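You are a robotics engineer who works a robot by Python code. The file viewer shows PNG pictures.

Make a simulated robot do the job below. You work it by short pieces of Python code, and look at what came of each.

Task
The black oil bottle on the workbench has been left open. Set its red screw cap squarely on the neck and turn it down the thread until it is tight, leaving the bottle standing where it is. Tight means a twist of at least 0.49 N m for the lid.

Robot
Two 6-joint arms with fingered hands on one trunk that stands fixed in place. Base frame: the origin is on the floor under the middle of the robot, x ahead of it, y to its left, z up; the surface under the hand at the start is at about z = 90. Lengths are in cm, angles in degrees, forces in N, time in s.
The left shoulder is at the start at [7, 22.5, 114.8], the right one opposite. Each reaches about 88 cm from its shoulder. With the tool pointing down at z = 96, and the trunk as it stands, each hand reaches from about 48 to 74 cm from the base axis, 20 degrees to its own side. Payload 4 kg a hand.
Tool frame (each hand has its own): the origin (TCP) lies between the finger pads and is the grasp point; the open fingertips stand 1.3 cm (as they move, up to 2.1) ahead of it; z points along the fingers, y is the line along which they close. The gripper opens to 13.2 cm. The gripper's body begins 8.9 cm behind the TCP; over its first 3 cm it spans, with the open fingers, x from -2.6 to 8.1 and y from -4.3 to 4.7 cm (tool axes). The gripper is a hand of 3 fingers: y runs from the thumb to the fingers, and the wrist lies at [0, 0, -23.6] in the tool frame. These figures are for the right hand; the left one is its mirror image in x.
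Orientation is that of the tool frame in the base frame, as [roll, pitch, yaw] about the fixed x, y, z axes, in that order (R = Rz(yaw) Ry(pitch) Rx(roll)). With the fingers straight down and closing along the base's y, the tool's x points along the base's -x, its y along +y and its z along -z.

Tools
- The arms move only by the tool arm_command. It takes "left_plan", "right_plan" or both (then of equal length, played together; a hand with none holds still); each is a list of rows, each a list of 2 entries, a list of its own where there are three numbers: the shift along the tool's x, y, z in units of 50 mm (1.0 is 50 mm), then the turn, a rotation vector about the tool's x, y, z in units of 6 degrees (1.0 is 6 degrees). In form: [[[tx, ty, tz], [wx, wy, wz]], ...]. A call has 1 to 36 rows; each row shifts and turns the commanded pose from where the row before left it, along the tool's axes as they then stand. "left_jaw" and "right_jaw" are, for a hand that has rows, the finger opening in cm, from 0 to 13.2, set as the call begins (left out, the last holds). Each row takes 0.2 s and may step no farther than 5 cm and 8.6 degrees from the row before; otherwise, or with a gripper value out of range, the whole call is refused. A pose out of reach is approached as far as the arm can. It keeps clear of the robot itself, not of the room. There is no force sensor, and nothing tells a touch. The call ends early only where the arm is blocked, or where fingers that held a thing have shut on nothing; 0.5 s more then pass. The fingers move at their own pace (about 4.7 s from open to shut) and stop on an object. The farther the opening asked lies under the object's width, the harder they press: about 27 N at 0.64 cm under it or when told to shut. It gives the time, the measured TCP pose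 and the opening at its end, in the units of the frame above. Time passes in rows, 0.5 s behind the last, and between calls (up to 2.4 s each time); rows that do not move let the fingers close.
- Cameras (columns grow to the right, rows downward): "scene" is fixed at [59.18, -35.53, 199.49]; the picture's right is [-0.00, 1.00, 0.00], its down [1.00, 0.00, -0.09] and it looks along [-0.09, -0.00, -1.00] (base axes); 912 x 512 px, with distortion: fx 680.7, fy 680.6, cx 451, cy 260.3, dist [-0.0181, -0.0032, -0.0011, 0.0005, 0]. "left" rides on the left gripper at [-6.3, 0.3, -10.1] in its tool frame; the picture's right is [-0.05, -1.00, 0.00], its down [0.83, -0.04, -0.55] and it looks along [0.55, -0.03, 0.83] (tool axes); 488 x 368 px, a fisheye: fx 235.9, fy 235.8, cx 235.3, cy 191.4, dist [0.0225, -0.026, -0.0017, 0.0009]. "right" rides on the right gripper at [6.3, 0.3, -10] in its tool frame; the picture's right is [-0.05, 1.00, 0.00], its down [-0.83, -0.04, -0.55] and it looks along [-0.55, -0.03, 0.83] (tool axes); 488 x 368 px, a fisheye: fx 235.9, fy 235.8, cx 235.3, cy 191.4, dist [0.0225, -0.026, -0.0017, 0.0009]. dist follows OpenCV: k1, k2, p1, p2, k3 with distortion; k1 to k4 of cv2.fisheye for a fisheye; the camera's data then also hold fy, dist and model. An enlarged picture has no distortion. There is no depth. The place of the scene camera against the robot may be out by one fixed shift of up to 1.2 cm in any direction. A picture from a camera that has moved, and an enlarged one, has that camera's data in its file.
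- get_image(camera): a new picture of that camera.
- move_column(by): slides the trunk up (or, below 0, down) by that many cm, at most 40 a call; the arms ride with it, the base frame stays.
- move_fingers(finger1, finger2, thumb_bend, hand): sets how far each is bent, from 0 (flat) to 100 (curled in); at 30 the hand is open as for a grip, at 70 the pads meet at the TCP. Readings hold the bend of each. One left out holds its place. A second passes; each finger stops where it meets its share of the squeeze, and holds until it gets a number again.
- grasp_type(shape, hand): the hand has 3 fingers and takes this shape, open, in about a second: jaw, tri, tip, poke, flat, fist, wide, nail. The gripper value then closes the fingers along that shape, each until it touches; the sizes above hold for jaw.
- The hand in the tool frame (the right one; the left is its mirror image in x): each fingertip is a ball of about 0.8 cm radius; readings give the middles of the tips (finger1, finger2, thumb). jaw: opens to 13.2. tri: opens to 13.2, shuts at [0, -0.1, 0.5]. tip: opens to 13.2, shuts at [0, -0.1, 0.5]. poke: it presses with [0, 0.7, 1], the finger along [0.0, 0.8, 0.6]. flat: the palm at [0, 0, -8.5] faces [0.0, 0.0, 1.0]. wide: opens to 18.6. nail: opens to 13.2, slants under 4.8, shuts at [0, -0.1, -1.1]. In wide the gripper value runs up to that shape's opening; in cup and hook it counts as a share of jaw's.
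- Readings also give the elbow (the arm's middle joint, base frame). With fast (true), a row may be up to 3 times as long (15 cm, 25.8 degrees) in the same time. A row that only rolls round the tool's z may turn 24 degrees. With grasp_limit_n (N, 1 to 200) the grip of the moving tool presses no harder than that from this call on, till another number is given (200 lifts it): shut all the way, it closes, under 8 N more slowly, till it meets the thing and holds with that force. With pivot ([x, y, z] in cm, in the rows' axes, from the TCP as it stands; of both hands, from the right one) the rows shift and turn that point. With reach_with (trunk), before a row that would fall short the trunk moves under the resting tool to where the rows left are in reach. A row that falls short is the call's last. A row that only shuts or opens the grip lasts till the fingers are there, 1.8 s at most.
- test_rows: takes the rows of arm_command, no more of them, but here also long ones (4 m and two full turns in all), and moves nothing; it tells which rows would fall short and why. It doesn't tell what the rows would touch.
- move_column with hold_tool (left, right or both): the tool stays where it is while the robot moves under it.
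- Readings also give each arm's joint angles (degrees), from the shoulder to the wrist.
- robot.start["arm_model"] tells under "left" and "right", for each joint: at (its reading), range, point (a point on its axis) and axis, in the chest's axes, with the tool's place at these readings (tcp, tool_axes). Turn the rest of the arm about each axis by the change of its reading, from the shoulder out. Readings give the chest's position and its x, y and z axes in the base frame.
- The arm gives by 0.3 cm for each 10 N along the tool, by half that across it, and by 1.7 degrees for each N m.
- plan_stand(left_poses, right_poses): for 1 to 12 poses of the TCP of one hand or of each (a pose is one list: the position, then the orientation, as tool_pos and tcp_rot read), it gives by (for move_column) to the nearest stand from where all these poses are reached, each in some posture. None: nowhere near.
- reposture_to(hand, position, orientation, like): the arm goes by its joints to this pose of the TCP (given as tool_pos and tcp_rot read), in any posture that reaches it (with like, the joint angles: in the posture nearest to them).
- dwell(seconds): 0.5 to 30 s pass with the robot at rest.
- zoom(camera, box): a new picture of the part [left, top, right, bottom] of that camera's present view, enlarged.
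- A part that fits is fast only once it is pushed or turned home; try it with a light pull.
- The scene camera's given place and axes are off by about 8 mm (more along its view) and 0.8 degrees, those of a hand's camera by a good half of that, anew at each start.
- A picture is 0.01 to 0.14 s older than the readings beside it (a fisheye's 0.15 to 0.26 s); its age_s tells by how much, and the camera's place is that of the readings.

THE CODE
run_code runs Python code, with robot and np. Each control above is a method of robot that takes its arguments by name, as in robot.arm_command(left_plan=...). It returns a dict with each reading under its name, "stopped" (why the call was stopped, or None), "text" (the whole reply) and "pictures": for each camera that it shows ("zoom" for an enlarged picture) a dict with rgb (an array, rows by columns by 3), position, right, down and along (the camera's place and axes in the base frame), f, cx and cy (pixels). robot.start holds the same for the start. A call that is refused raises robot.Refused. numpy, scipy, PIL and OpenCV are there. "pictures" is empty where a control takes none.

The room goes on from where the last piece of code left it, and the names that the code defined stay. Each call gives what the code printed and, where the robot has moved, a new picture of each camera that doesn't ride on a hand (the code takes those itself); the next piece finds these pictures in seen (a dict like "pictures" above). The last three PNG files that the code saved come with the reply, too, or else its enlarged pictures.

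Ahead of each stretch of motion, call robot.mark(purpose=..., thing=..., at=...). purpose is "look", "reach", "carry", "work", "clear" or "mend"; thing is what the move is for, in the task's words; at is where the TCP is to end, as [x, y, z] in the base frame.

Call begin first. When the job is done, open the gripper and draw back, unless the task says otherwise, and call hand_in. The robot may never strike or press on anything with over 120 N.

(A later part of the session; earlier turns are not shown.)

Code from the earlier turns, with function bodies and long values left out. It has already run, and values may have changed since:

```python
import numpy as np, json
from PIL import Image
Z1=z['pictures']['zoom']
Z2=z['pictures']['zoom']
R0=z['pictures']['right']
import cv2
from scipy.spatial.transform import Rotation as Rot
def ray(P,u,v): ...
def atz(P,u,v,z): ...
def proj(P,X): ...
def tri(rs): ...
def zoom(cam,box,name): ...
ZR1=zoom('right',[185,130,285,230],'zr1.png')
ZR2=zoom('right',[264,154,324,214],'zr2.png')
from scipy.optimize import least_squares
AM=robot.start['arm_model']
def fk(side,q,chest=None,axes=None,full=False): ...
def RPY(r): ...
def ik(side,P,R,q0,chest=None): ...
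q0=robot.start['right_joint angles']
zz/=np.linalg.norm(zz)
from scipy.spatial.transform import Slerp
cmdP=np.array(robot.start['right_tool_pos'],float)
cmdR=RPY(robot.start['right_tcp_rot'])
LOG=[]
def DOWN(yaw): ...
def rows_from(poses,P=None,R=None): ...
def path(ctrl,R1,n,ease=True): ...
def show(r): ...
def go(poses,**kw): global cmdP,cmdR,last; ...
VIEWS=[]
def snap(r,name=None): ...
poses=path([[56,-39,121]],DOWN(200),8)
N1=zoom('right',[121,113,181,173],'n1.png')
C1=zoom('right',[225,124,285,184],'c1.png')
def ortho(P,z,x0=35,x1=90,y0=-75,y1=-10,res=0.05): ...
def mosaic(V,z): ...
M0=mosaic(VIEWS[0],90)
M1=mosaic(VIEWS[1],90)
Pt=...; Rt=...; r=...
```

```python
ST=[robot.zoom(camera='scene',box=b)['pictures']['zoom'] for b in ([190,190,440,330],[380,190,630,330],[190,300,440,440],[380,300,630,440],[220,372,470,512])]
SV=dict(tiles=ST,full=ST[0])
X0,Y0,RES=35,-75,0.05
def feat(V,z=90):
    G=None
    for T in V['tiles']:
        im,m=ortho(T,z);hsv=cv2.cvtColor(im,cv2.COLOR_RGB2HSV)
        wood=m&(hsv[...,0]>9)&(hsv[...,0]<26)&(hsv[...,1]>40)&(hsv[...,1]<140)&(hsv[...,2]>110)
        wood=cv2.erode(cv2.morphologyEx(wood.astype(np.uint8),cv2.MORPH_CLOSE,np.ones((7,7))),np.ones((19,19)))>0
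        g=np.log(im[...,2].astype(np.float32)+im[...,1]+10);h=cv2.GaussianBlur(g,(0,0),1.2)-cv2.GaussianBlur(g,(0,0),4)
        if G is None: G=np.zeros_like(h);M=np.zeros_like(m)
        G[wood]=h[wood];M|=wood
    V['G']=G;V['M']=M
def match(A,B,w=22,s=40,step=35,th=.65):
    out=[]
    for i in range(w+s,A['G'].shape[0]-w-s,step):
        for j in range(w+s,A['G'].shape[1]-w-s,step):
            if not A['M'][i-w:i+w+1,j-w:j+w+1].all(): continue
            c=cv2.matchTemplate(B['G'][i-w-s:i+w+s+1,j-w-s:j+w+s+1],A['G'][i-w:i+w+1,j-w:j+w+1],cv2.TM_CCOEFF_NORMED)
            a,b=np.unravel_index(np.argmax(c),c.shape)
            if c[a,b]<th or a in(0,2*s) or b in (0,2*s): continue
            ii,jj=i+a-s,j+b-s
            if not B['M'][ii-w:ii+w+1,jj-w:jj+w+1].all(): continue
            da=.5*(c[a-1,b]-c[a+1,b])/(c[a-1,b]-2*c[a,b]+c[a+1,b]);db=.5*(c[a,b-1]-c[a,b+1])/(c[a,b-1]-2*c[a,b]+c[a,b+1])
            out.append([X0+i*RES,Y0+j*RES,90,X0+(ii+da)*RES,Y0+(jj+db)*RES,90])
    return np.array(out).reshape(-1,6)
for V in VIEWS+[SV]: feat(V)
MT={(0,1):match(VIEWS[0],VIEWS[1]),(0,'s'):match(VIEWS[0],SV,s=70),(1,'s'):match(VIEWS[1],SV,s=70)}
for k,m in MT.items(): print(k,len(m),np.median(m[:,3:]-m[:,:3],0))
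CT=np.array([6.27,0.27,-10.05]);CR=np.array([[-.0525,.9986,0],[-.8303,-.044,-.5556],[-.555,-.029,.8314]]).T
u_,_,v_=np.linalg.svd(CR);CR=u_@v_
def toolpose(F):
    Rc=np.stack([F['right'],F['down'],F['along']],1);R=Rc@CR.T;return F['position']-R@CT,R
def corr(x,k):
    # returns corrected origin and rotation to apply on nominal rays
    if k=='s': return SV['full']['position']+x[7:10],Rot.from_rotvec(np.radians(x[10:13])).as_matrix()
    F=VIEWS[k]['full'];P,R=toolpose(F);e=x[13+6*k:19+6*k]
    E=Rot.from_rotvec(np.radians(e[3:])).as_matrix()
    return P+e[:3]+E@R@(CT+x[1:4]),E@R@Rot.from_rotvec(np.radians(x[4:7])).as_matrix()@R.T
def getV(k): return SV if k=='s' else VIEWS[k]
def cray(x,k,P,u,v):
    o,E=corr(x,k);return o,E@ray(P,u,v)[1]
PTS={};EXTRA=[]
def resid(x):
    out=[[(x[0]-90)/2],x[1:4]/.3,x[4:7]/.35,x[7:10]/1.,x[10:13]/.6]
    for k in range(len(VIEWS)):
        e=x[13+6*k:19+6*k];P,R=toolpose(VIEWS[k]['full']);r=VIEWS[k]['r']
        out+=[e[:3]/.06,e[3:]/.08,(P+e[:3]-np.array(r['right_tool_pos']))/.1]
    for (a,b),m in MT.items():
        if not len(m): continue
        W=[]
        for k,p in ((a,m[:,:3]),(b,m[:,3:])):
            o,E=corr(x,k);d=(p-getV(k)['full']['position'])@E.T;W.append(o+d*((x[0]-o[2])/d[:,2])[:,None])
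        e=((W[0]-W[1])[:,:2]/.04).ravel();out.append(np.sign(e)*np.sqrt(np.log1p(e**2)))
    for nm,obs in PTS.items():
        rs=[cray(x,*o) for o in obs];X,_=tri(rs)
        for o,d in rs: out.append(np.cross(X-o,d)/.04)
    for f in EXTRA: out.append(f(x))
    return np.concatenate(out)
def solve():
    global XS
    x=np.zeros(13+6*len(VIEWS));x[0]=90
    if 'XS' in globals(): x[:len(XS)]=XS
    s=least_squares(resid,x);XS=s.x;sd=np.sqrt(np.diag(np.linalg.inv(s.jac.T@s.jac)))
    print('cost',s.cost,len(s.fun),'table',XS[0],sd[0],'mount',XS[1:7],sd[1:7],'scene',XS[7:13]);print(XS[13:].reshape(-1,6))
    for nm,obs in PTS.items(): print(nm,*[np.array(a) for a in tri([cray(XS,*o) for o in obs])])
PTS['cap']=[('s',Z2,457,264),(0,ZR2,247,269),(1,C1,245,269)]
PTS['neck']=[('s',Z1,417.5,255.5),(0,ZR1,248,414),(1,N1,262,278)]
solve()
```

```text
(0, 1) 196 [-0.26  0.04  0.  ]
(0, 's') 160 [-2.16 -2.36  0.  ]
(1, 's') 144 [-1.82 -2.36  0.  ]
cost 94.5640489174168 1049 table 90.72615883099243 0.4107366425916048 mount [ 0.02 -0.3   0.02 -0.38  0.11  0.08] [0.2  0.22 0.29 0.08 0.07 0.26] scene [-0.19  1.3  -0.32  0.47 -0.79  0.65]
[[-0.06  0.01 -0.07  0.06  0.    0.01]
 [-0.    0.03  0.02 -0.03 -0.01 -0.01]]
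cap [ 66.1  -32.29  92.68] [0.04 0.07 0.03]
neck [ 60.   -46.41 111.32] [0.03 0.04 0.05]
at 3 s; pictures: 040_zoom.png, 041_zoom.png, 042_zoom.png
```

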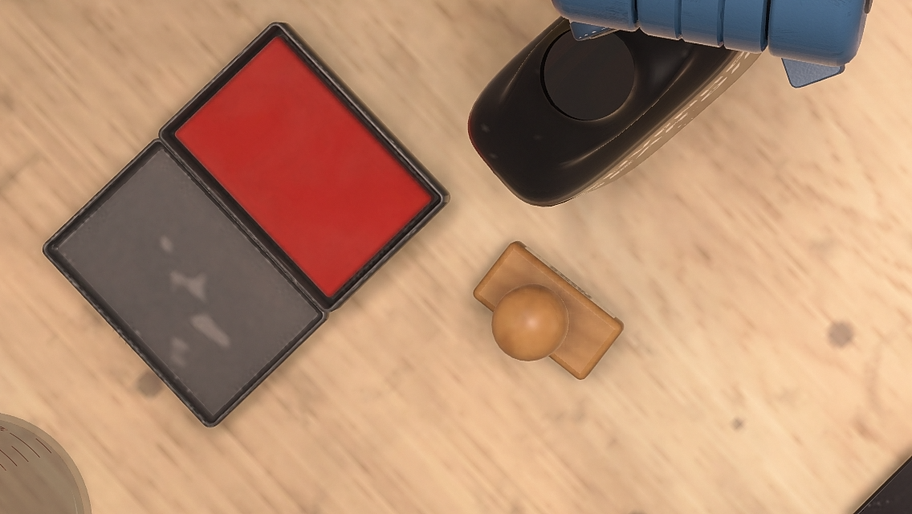

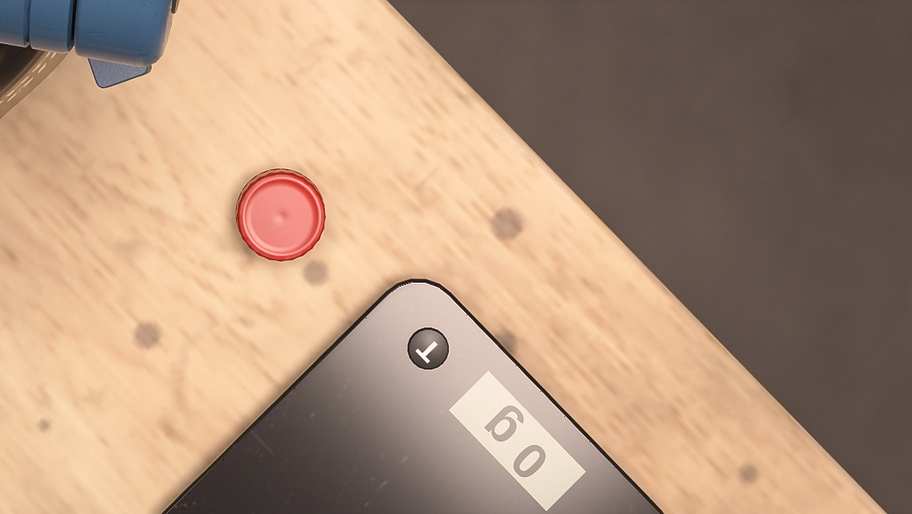

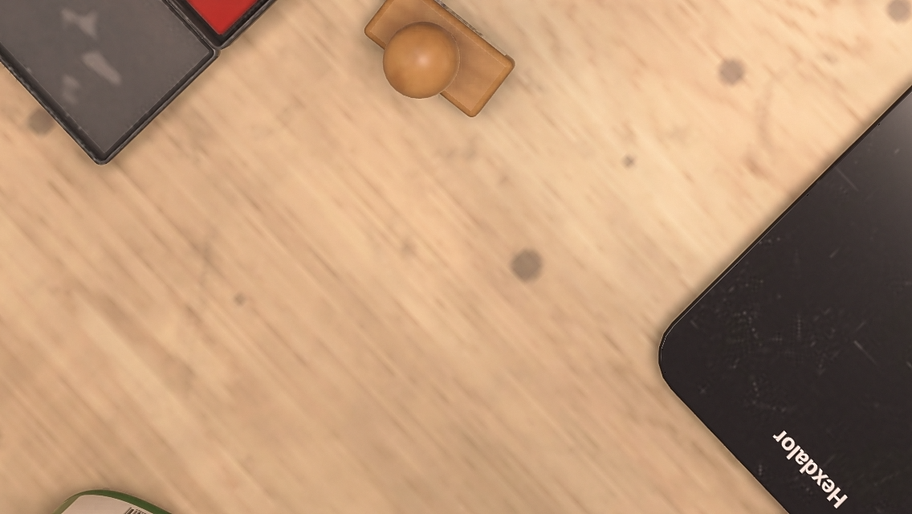

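```python
poses=path([[66.1,-32.3,114],[66.1,-32.3,98]],DOWN(210),11)
print(robot.test_rows(right_plan=rows_from(poses))['text'])
robot.mark(purpose='reach',thing='red screw cap',at=[66.1,-32.3,92.2])
r=go(poses)
V=snap(r,'v2.png');feat(V)
uv=proj(V['full'],[66.1,-32.3,92.3])[0];print(uv)
C2=zoom('right',[int(uv[0]-40),int(uv[1]-45),int(uv[0]+50),int(uv[1]+45)],'c2.png')
F2=zoom('right',[130,70,370,310],'f2.png')
```

```text
every row is in reach
right fingertips at the last pose, as now bent (base frame): [[62.9, -29.1, 97.6], [65.0, -27.9, 97.6], [68.3, -36.0, 97.7]]
t 5.6 stop None pos [ 66.   -32.17  97.95] rot [179.6, -0.3, -150.0] open 6.94 | dP [-0.1   0.13 -0.05] dR [ 0.2   0.46 -0.  ]
   q [128.7, 11.2, 0.0, 60.6, -7.2, -67.1, -126.0] tips [[1.2, 4.28, 0.5], [-1.16, 4.31, 0.47], [-0.05, -4.43, 0.36]] bend [49.0, 49.0, 49.0] chest [2.15, -0.01, 114.65]
[234.36 142.75]
at 6 s; pictures: scene, v2.png, c2.png, f2.png
```

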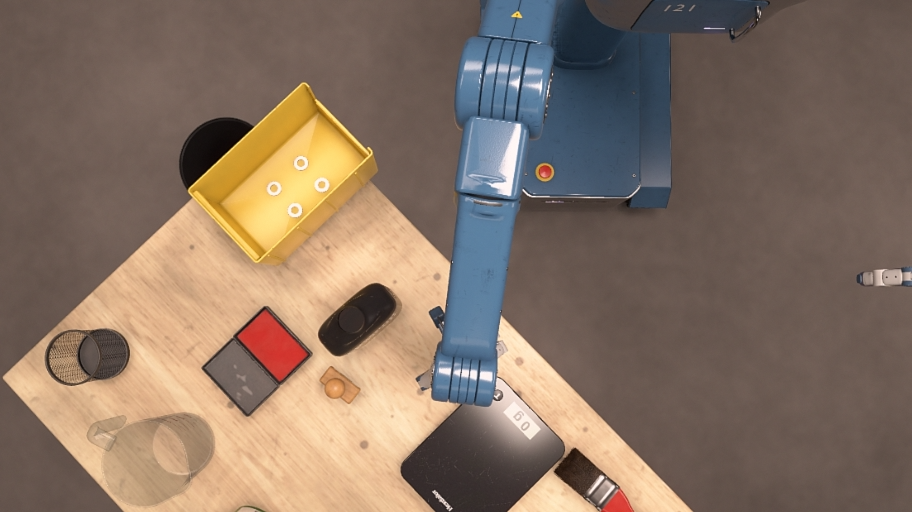

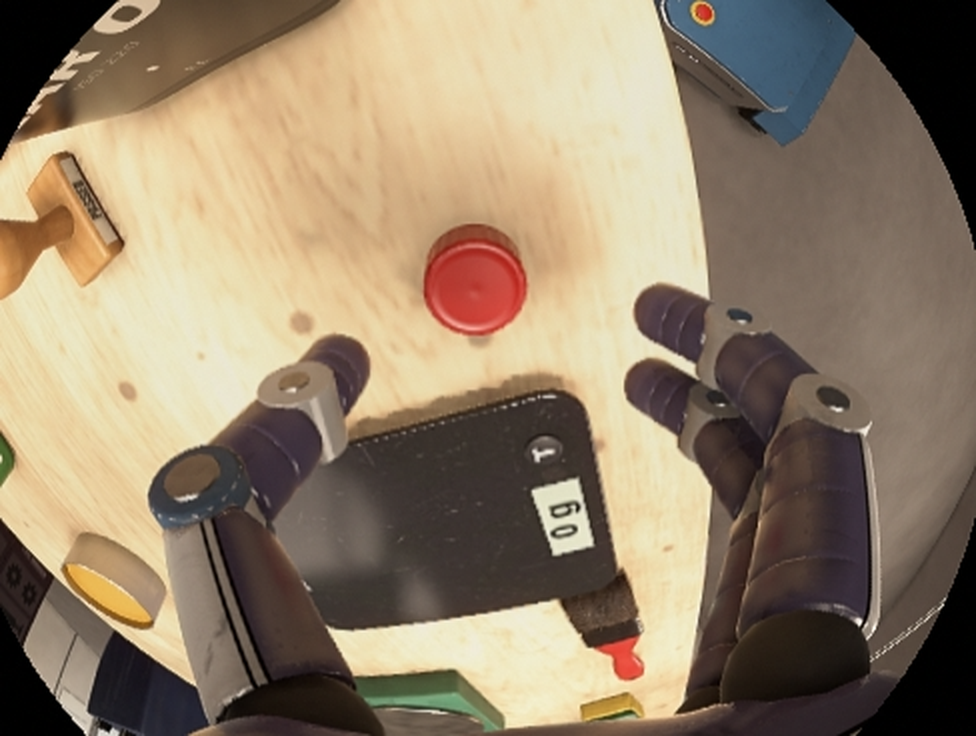

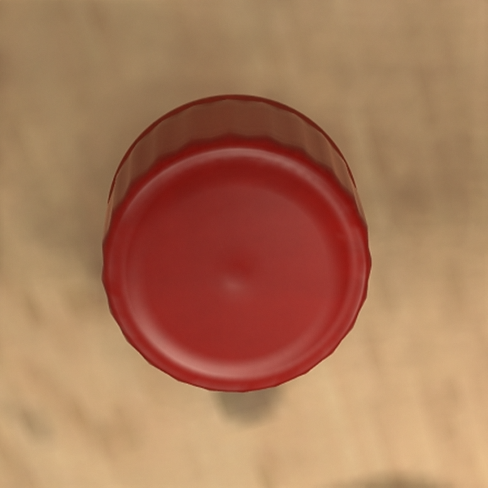

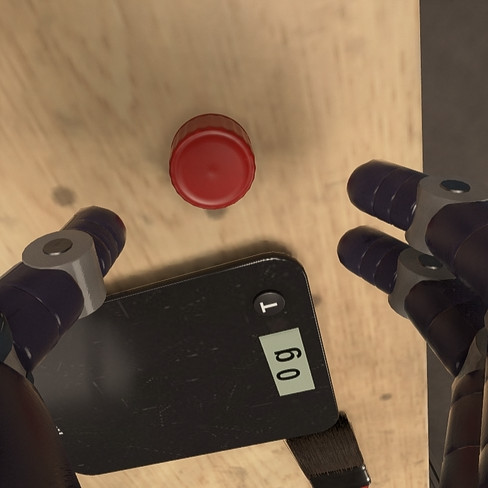

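```python
MT[(0,2)]=match(VIEWS[0],VIEWS[2]);MT[(1,2)]=match(VIEWS[1],VIEWS[2]);print(len(MT[(0,2)]),len(MT[(1,2)]))
PTS['cap']=[('s',Z2,457,264),(0,ZR2,247,271),(1,C1,245,271),(2,C2,236,276)]
solve()
def cproj(k,P,X,x=None):
    o,E=corr(XS if x is None else x,k);return proj(P,(np.atleast_2d(X)-o)@E+P['position'])
def tproj(P,Xt,x=None):
    x=XS if x is None else x
    c=(np.atleast_2d(Xt)-CT-x[1:4])@Rot.from_rotvec(np.radians(x[4:7])).as_matrix()@CR
    return proj(P,c@np.stack([P['right'],P['down'],P['along']])+P['position'])
def tray(P,u,v,x=None):
    x=XS if x is None else x
    d=np.stack([P['right'],P['down'],P['along']])@ray(P,u,v)[1]
    return CT+x[1:4],Rot.from_rotvec(np.radians(x[4:7])).as_matrix()@CR@d
def circ(c,r,n=60):
    a=np.linspace(0,2*np.pi,n);return np.array(c)+r*np.stack([np.cos(a),np.sin(a),0*a],1)
def ball(c,r):
    d=np.array(c)-CT-XS[1:4];d/=np.linalg.norm(d);e1=np.cross(d,[0,1,0]);e1/=np.linalg.norm(e1);e2=np.cross(d,e1);a=np.linspace(0,2*np.pi,50)
    return np.array(c)+r*(np.outer(np.cos(a),e1)+np.outer(np.sin(a),e2))
def draw(P,curves,s=2,g=1.):
    im=cv2.resize((255*(P['rgb']/255.)**g).astype(np.uint8),None,fx=s,fy=s,interpolation=cv2.INTER_CUBIC)
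    for c in curves:
        for u,v in c: cv2.circle(im,(int(round((u+.5)*s-.5)),int(round((v+.5)*s-.5))),1,(0,255,0),-1)
    return im
TA=zoom('right',[125,145,205,225],'ta.png');TB=zoom('right',[295,135,375,215],'tb.png')
Image.fromarray(np.hstack([draw(P,[tproj(P,ball(t,.8)) for t in r['right_fingertips']],g=.6) for P in (TA,TB)])).save('tips.png')
cap=tri([cray(XS,*o) for o in PTS['cap']])[0]
Image.fromarray(np.hstack([draw(P,[cproj(k,P,circ(cap,1.9)),cproj(k,P,circ([cap[0],cap[1],XS[0]],1.95))]) for k,P in ((1,C1),(2,C2))])).save('capfit.png')
```

```text
32 39
cost 111.92912365145833 1203 table 89.97518149294369 0.29780373434756013 mount [ 0.06 -0.59  0.12 -0.38  0.09  0.03] [0.2  0.16 0.28 0.07 0.06 0.23] scene [ 0.02  1.12  0.44  0.49 -0.79  0.69]
[[-0.09 -0.01 -0.02  0.07  0.01 -0.  ]
 [ 0.02  0.06 -0.06 -0.02  0.   -0.02]
 [-0.    0.01  0.01 -0.01 -0.02  0.02]]
cap [ 66.4  -32.41  92.11] [0.03 0.07 0.02 0.02]
neck [ 60.25 -46.71 110.86] [0.03 0.05 0.06]
at 6 s; pictures: tb.png, tips.png, capfit.png
```

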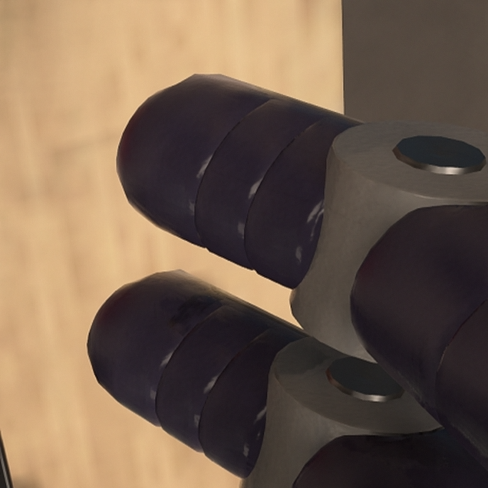

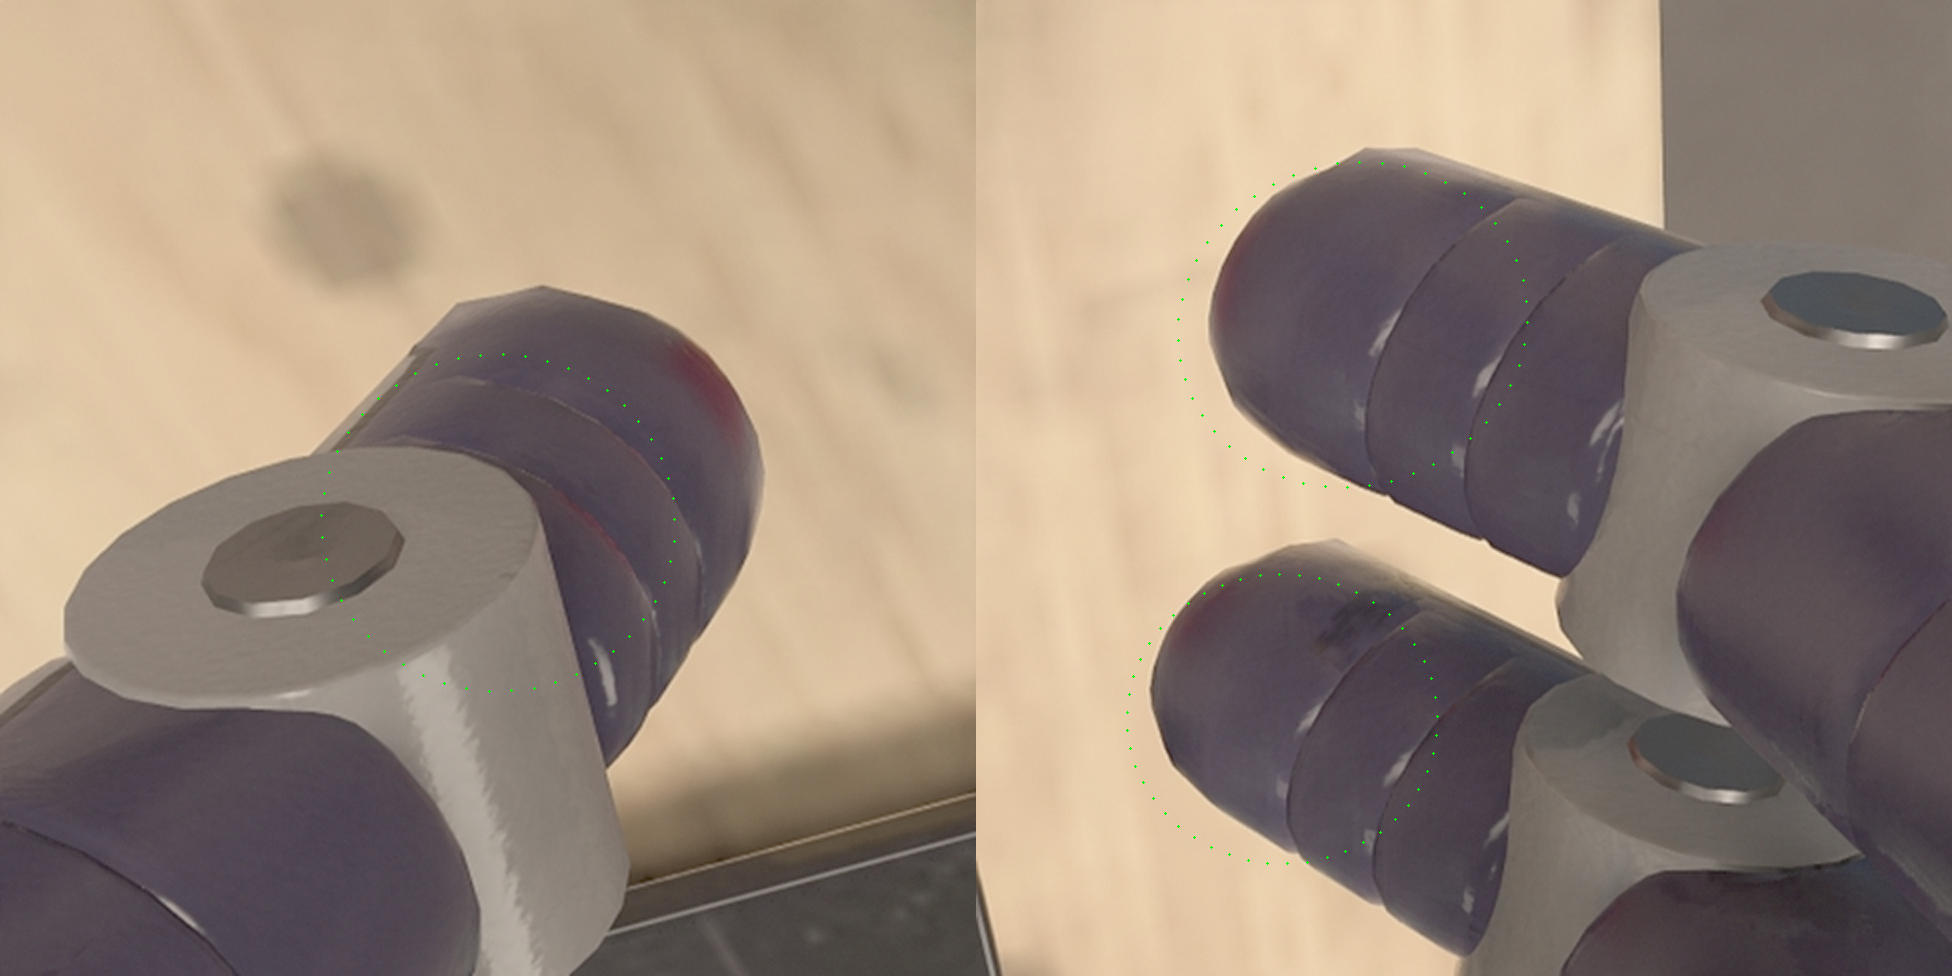

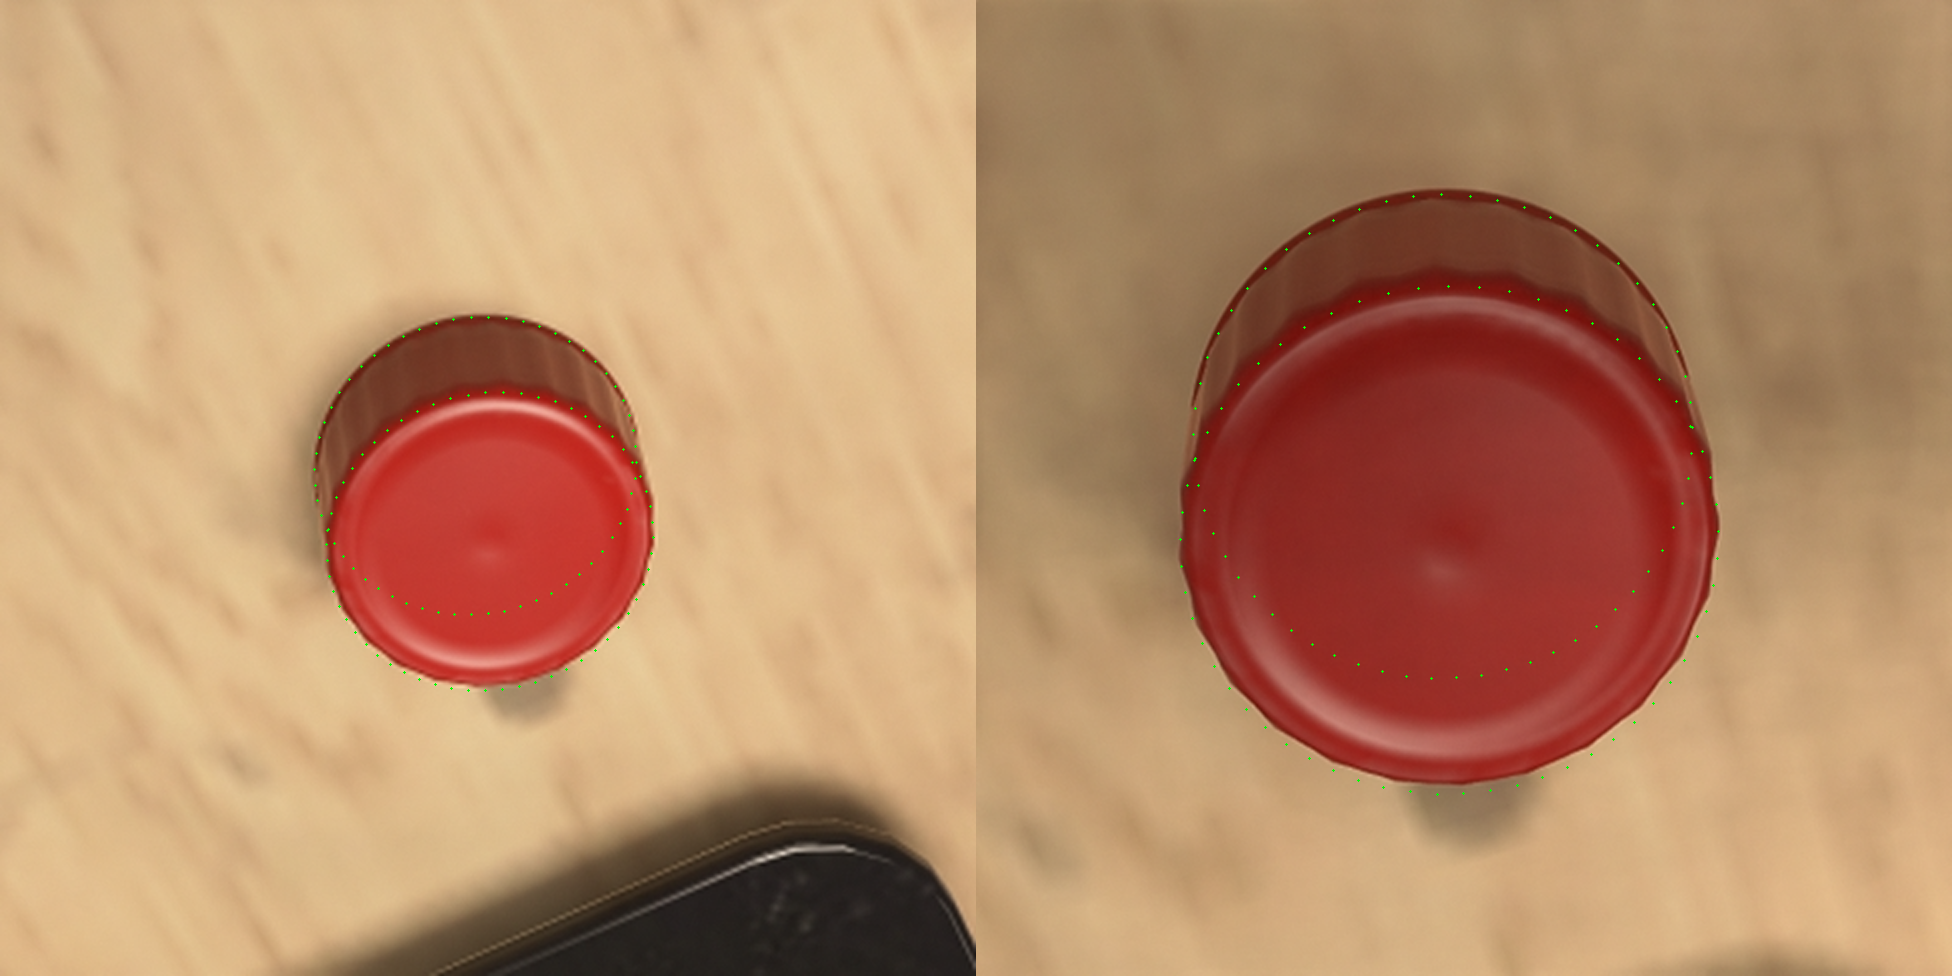

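```python
robot.mark(purpose='reach',thing='red screw cap',at=[66.5,-32.6,91.9])
r=go(path([[66.5,-32.6,95],[66.5,-32.6,91.9]],DOWN(210),5),right_jaw=5.2)
V=snap(r,'v3.png');feat(V)
C3=zoom('right',[175,125,315,265],'c3.png')
if r['stopped'] is None:
    r=go([(cmdP,cmdR)],right_jaw=0)
    C4=zoom('right',[175,125,315,265],'c4.png')
```

```text
t 7.0 stop None pos [ 66.45 -32.28  91.95] rot [179.5, -0.4, -150.1] open 5.07 | dP [-0.05  0.32  0.05] dR [ 0.23  0.6  -0.1 ]
   q [122.5, 11.3, 0.0, 60.4, -6.5, -61.2, -126.4] tips [[1.16, 3.39, 0.47], [-1.12, 3.37, 0.56], [-0.01, -3.46, 0.38]] bend [54.0, 54.0, 55.0] chest [2.17, -0.02, 114.65]
t 8.5 stop None pos [ 66.43 -32.28  91.99] rot [179.6, -0.3, -150.1] open 3.23 | dP [-0.07  0.32  0.09] dR [ 0.2   0.46 -0.1 ]
   q [122.6, 11.3, 0.0, 60.5, -6.5, -61.1, -126.4] tips [[1.25, 2.44, 0.42], [-1.21, 2.43, 0.47], [0.01, -2.27, 0.31]] bend [60.0, 61.0, 61.0] chest [2.15, -0.01, 114.65]
at 9 s; pictures: scene, v3.png, c3.png, c4.png
```

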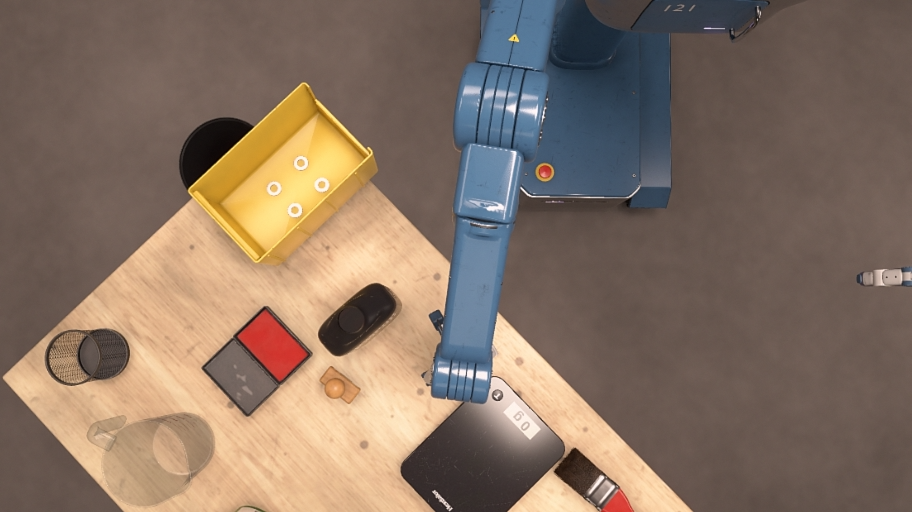

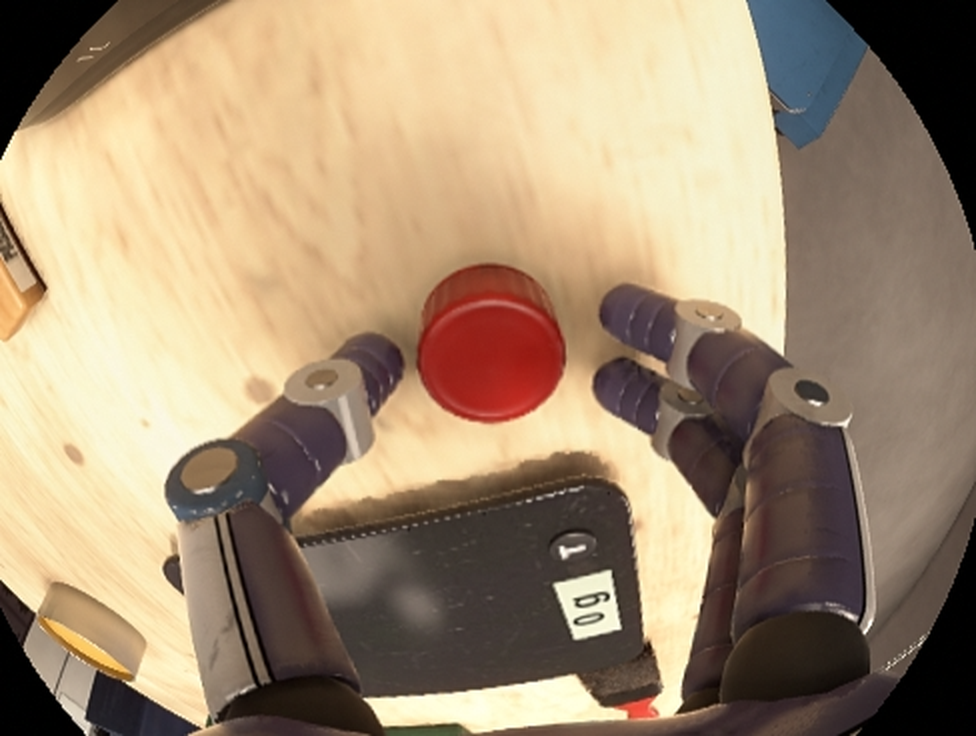

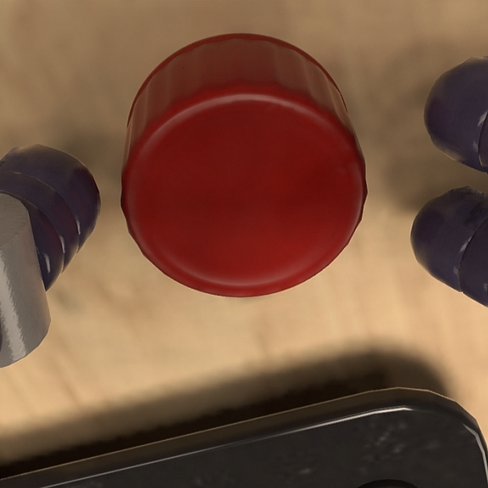

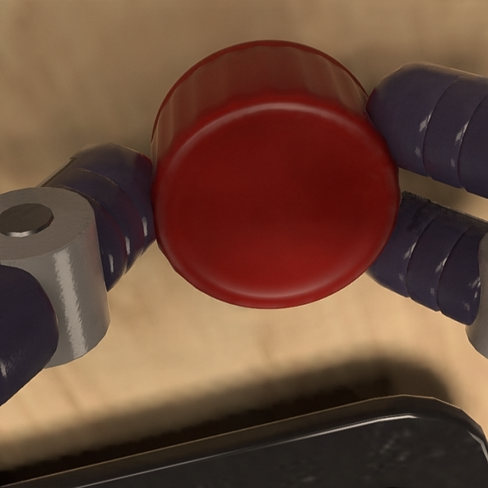

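```python
poses=path([[66.5,-32.6,112],[65.5,-36,117.5],[62.0,-44.3,115.4]],DOWN(235),14)
print(robot.test_rows(right_plan=rows_from(poses))['text'])
robot.mark(purpose='carry',thing='red screw cap',at=[60.3,-46.7,112])
r=go(poses)
V=snap(r,'v4.png');feat(V)
C5=zoom('right',[175,125,315,265],'c5.png')
uv=cproj(2,V['full'],[60.25,-46.7,110.9])
N5=zoom('right',[180,50,300,170],'n5.png')
print([l for l in r['text'].split('\n') if 'allow' in l])
```

```text
every row is in reach
right fingertips at the last pose, as now bent (base frame): [[59.3, -43.8, 114.9], [60.7, -41.8, 114.9], [63.8, -45.5, 115.1]]
t 12.4 stop None pos [ 61.76 -44.24 115.32] rot [179.4, -0.2, -125.0] open 3.23 | dP [-0.24  0.06 -0.08] dR [ 0.18  0.61 -0.  ]
   q [137.2, 21.9, 0.0, 40.3, -15.6, -94.2, -161.5] tips [[1.25, 2.44, 0.42], [-1.21, 2.43, 0.47], [0.01, -2.27, 0.31]] bend [60.0, 61.0, 61.0] chest [2.16, -0.01, 114.65]
["right joints allow a turn about the tool's z of: [330.0, 0.0]"]
at 12 s; pictures: scene, v4.png, c5.png, n5.png
```

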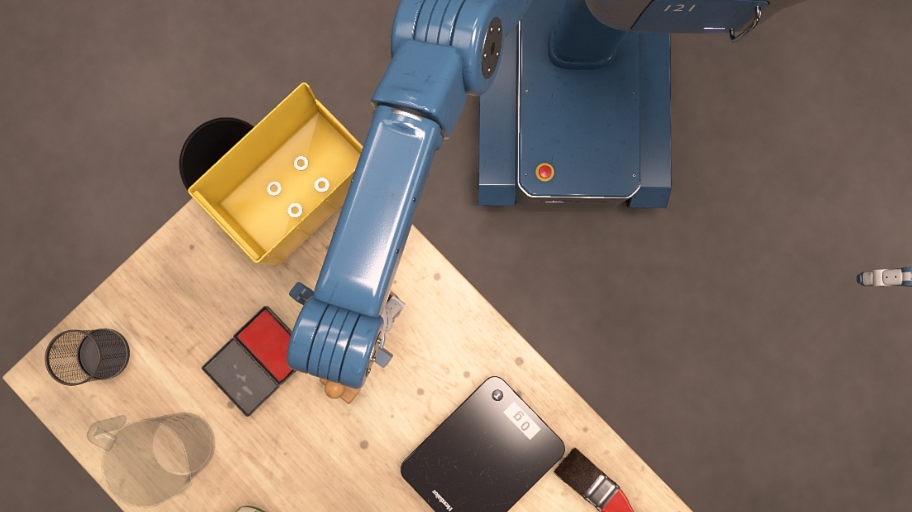

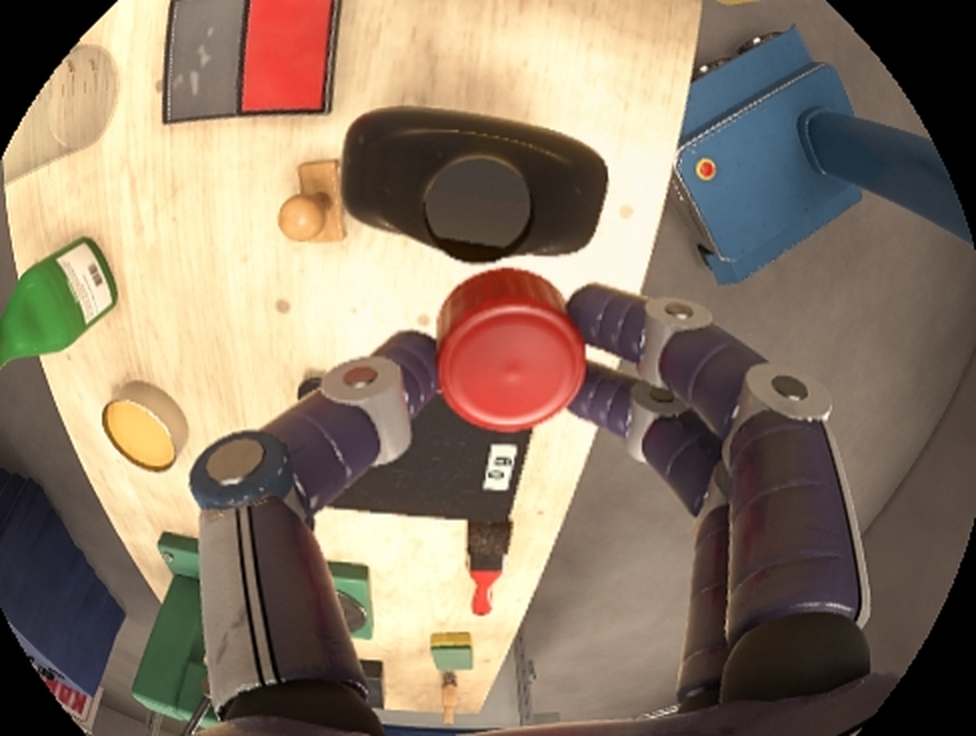

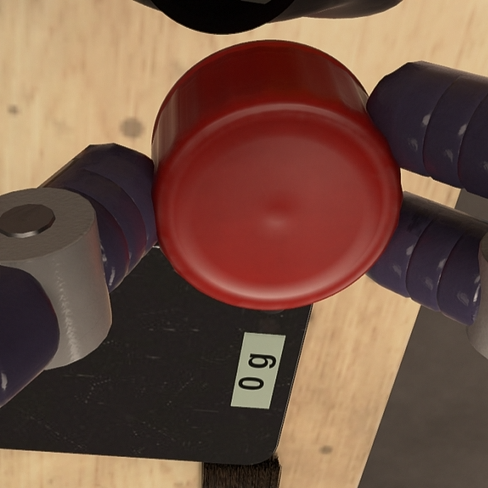

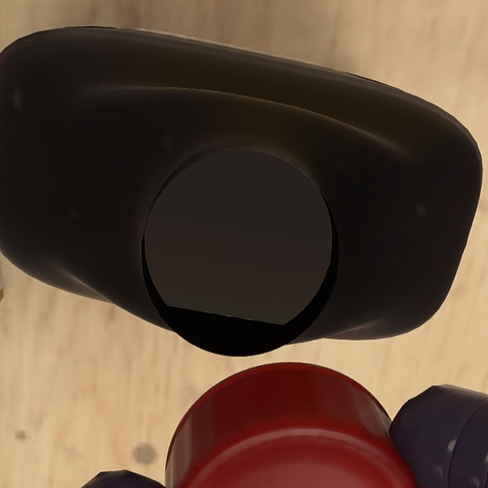

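```python
for a,b in ((0,4),(1,4),(2,4),(2,3),(1,3),(4,'s')):
    MT[(a,b)]=match(getV(a),getV(b),s=70 if b=='s' else 40);print(a,b,len(MT[(a,b)]))
PTS['neck']=[('s',Z1,417.5,255.5),(0,ZR1,248,414),(1,N1,263,280),(4,N5,240,256)]
solve()
neck=tri([cray(XS,*o) for o in PTS['neck']])[0]
Image.fromarray(np.hstack([draw(P,[cproj(k,P,circ(neck,1.68))],g=.45) for k,P in ((1,N1),(4,N5))])).save('neckfit.png')
# cap silhouette fit in tool frame
from scipy.spatial import ConvexHull
def redcontour(P,skipdark=True):
    im=P['rgb'].astype(float);s=(im[...,0]+4)/(im[...,1]+4);s2=(im[...,0]+4)/(im[...,2]+4)
    m=((s>1.75)&(s2>1.6)&(im[...,0]>28)).astype(np.uint8)
    m=cv2.morphologyEx(m,cv2.MORPH_CLOSE,np.ones((5,5)));m=cv2.morphologyEx(m,cv2.MORPH_OPEN,np.ones((3,3)))
    c=max(cv2.findContours(m,cv2.RETR_EXTERNAL,cv2.CHAIN_APPROX_NONE)[0],key=cv2.contourArea)[:,0].astype(float)
    return c[::4]
def capcurves(p,sh):
    Rc=Rot.from_rotvec(np.radians([p[3],p[4],0])).as_matrix()
    return [circ([0,0,0],sh[0],90)@Rc.T+p[:3],circ([0,0,-sh[2]],sh[1],90)@Rc.T+p[:3]]
def silres(P,c,p,sh):
    uv=np.vstack([tproj(P,k) for k in capcurves(p,sh)]);E=ConvexHull(uv).equations
    return (c@E[:,:2].T+E[:,2]).max(1)
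def fitcap(P,sh,p0=(0,.3,2,0,0)):
    c=redcontour(P);s=least_squares(lambda p:silres(P,c,p,sh),p0,loss='cauchy',f_scale=1.);return s.x,np.median(abs(s.fun))
def vpose(k):
    P,R=toolpose(VIEWS[k]['full']);e=XS[13+6*k:19+6*k];return P+e[:3],Rot.from_rotvec(np.radians(e[3:])).as_matrix()@R
P3,R3=vpose(3);c=redcontour(C3);zt=R3.T@[0,0,-1];til=np.degrees([-zt[1],zt[0]])
s=least_squares(lambda a:silres(C3,c,np.r_[R3.T@(np.array([a[0],a[1],XS[0]])-P3),til],a[2:]),[66.4,-32.4,1.95,1.9,2.0],loss='cauchy')
SH=s.x[2:];print('shape',s.x,np.median(abs(s.fun)),til)
for P in (C3,C4,C5): print(fitcap(P,SH))
pc=fitcap(C5,SH)[0]
Image.fromarray(np.hstack([draw(P,[tproj(P,k) for k in capcurves(fitcap(P,SH)[0],SH)],g=.7) for P in (C3,C5)])).save('capfit.png')
P4,R4=vpose(4);print('tool',P4,np.degrees(Rot.from_matrix(R4@cmdR.T).as_rotvec()),'neck in tool',R4.T@(neck-P4))
```

```text
0 4 151
1 4 114
2 4 17
2 3 24
1 3 22
4 s 122
cost 193.46306911443233 2124 table 89.68282412054292 0.28917375306642246 mount [ 0.2  -0.84  0.15 -0.38  0.08  0.19] [0.09 0.08 0.28 0.05 0.05 0.14] scene [ 0.06  0.84  0.81  0.51 -0.78  0.53]
[[-0.09 -0.02  0.    0.1   0.01  0.01]
 [ 0.    0.07 -0.08  0.   -0.01  0.  ]
 [ 0.02  0.04 -0.13 -0.01 -0.02  0.03]
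 [-0.02 -0.    0.16 -0.03  0.02 -0.01]
 [ 0.01  0.   -0.04 -0.   -0.03 -0.04]]
cap [ 66.47 -32.66  91.83] [0.03 0.07 0.03 0.02]
neck [ 60.25 -47.04 110.68] [0.03 0.04 0.04 0.02]
shape [ 66.44 -32.69   1.95   1.9    2.09] 0.4943821803166024 [ 0.44 -0.45]
(array([ 0.17, -0.34,  2.42,  0.98, -1.84]), np.float64(0.46979255276725507))
(array([ 0.15,  0.12,  2.1 ,  1.28, -1.01]), np.float64(0.4041357332324509))
(array([ 0.17,  0.12,  2.04,  2.2 , -0.62]), np.float64(0.5907434355491539))
tool [ 61.77 -44.28 115.32] [ 0.18  0.61 -0.07] neck in tool [ 3.12 -0.39  4.65]
at 12 s; pictures: neckfit.png, capfit.png
```

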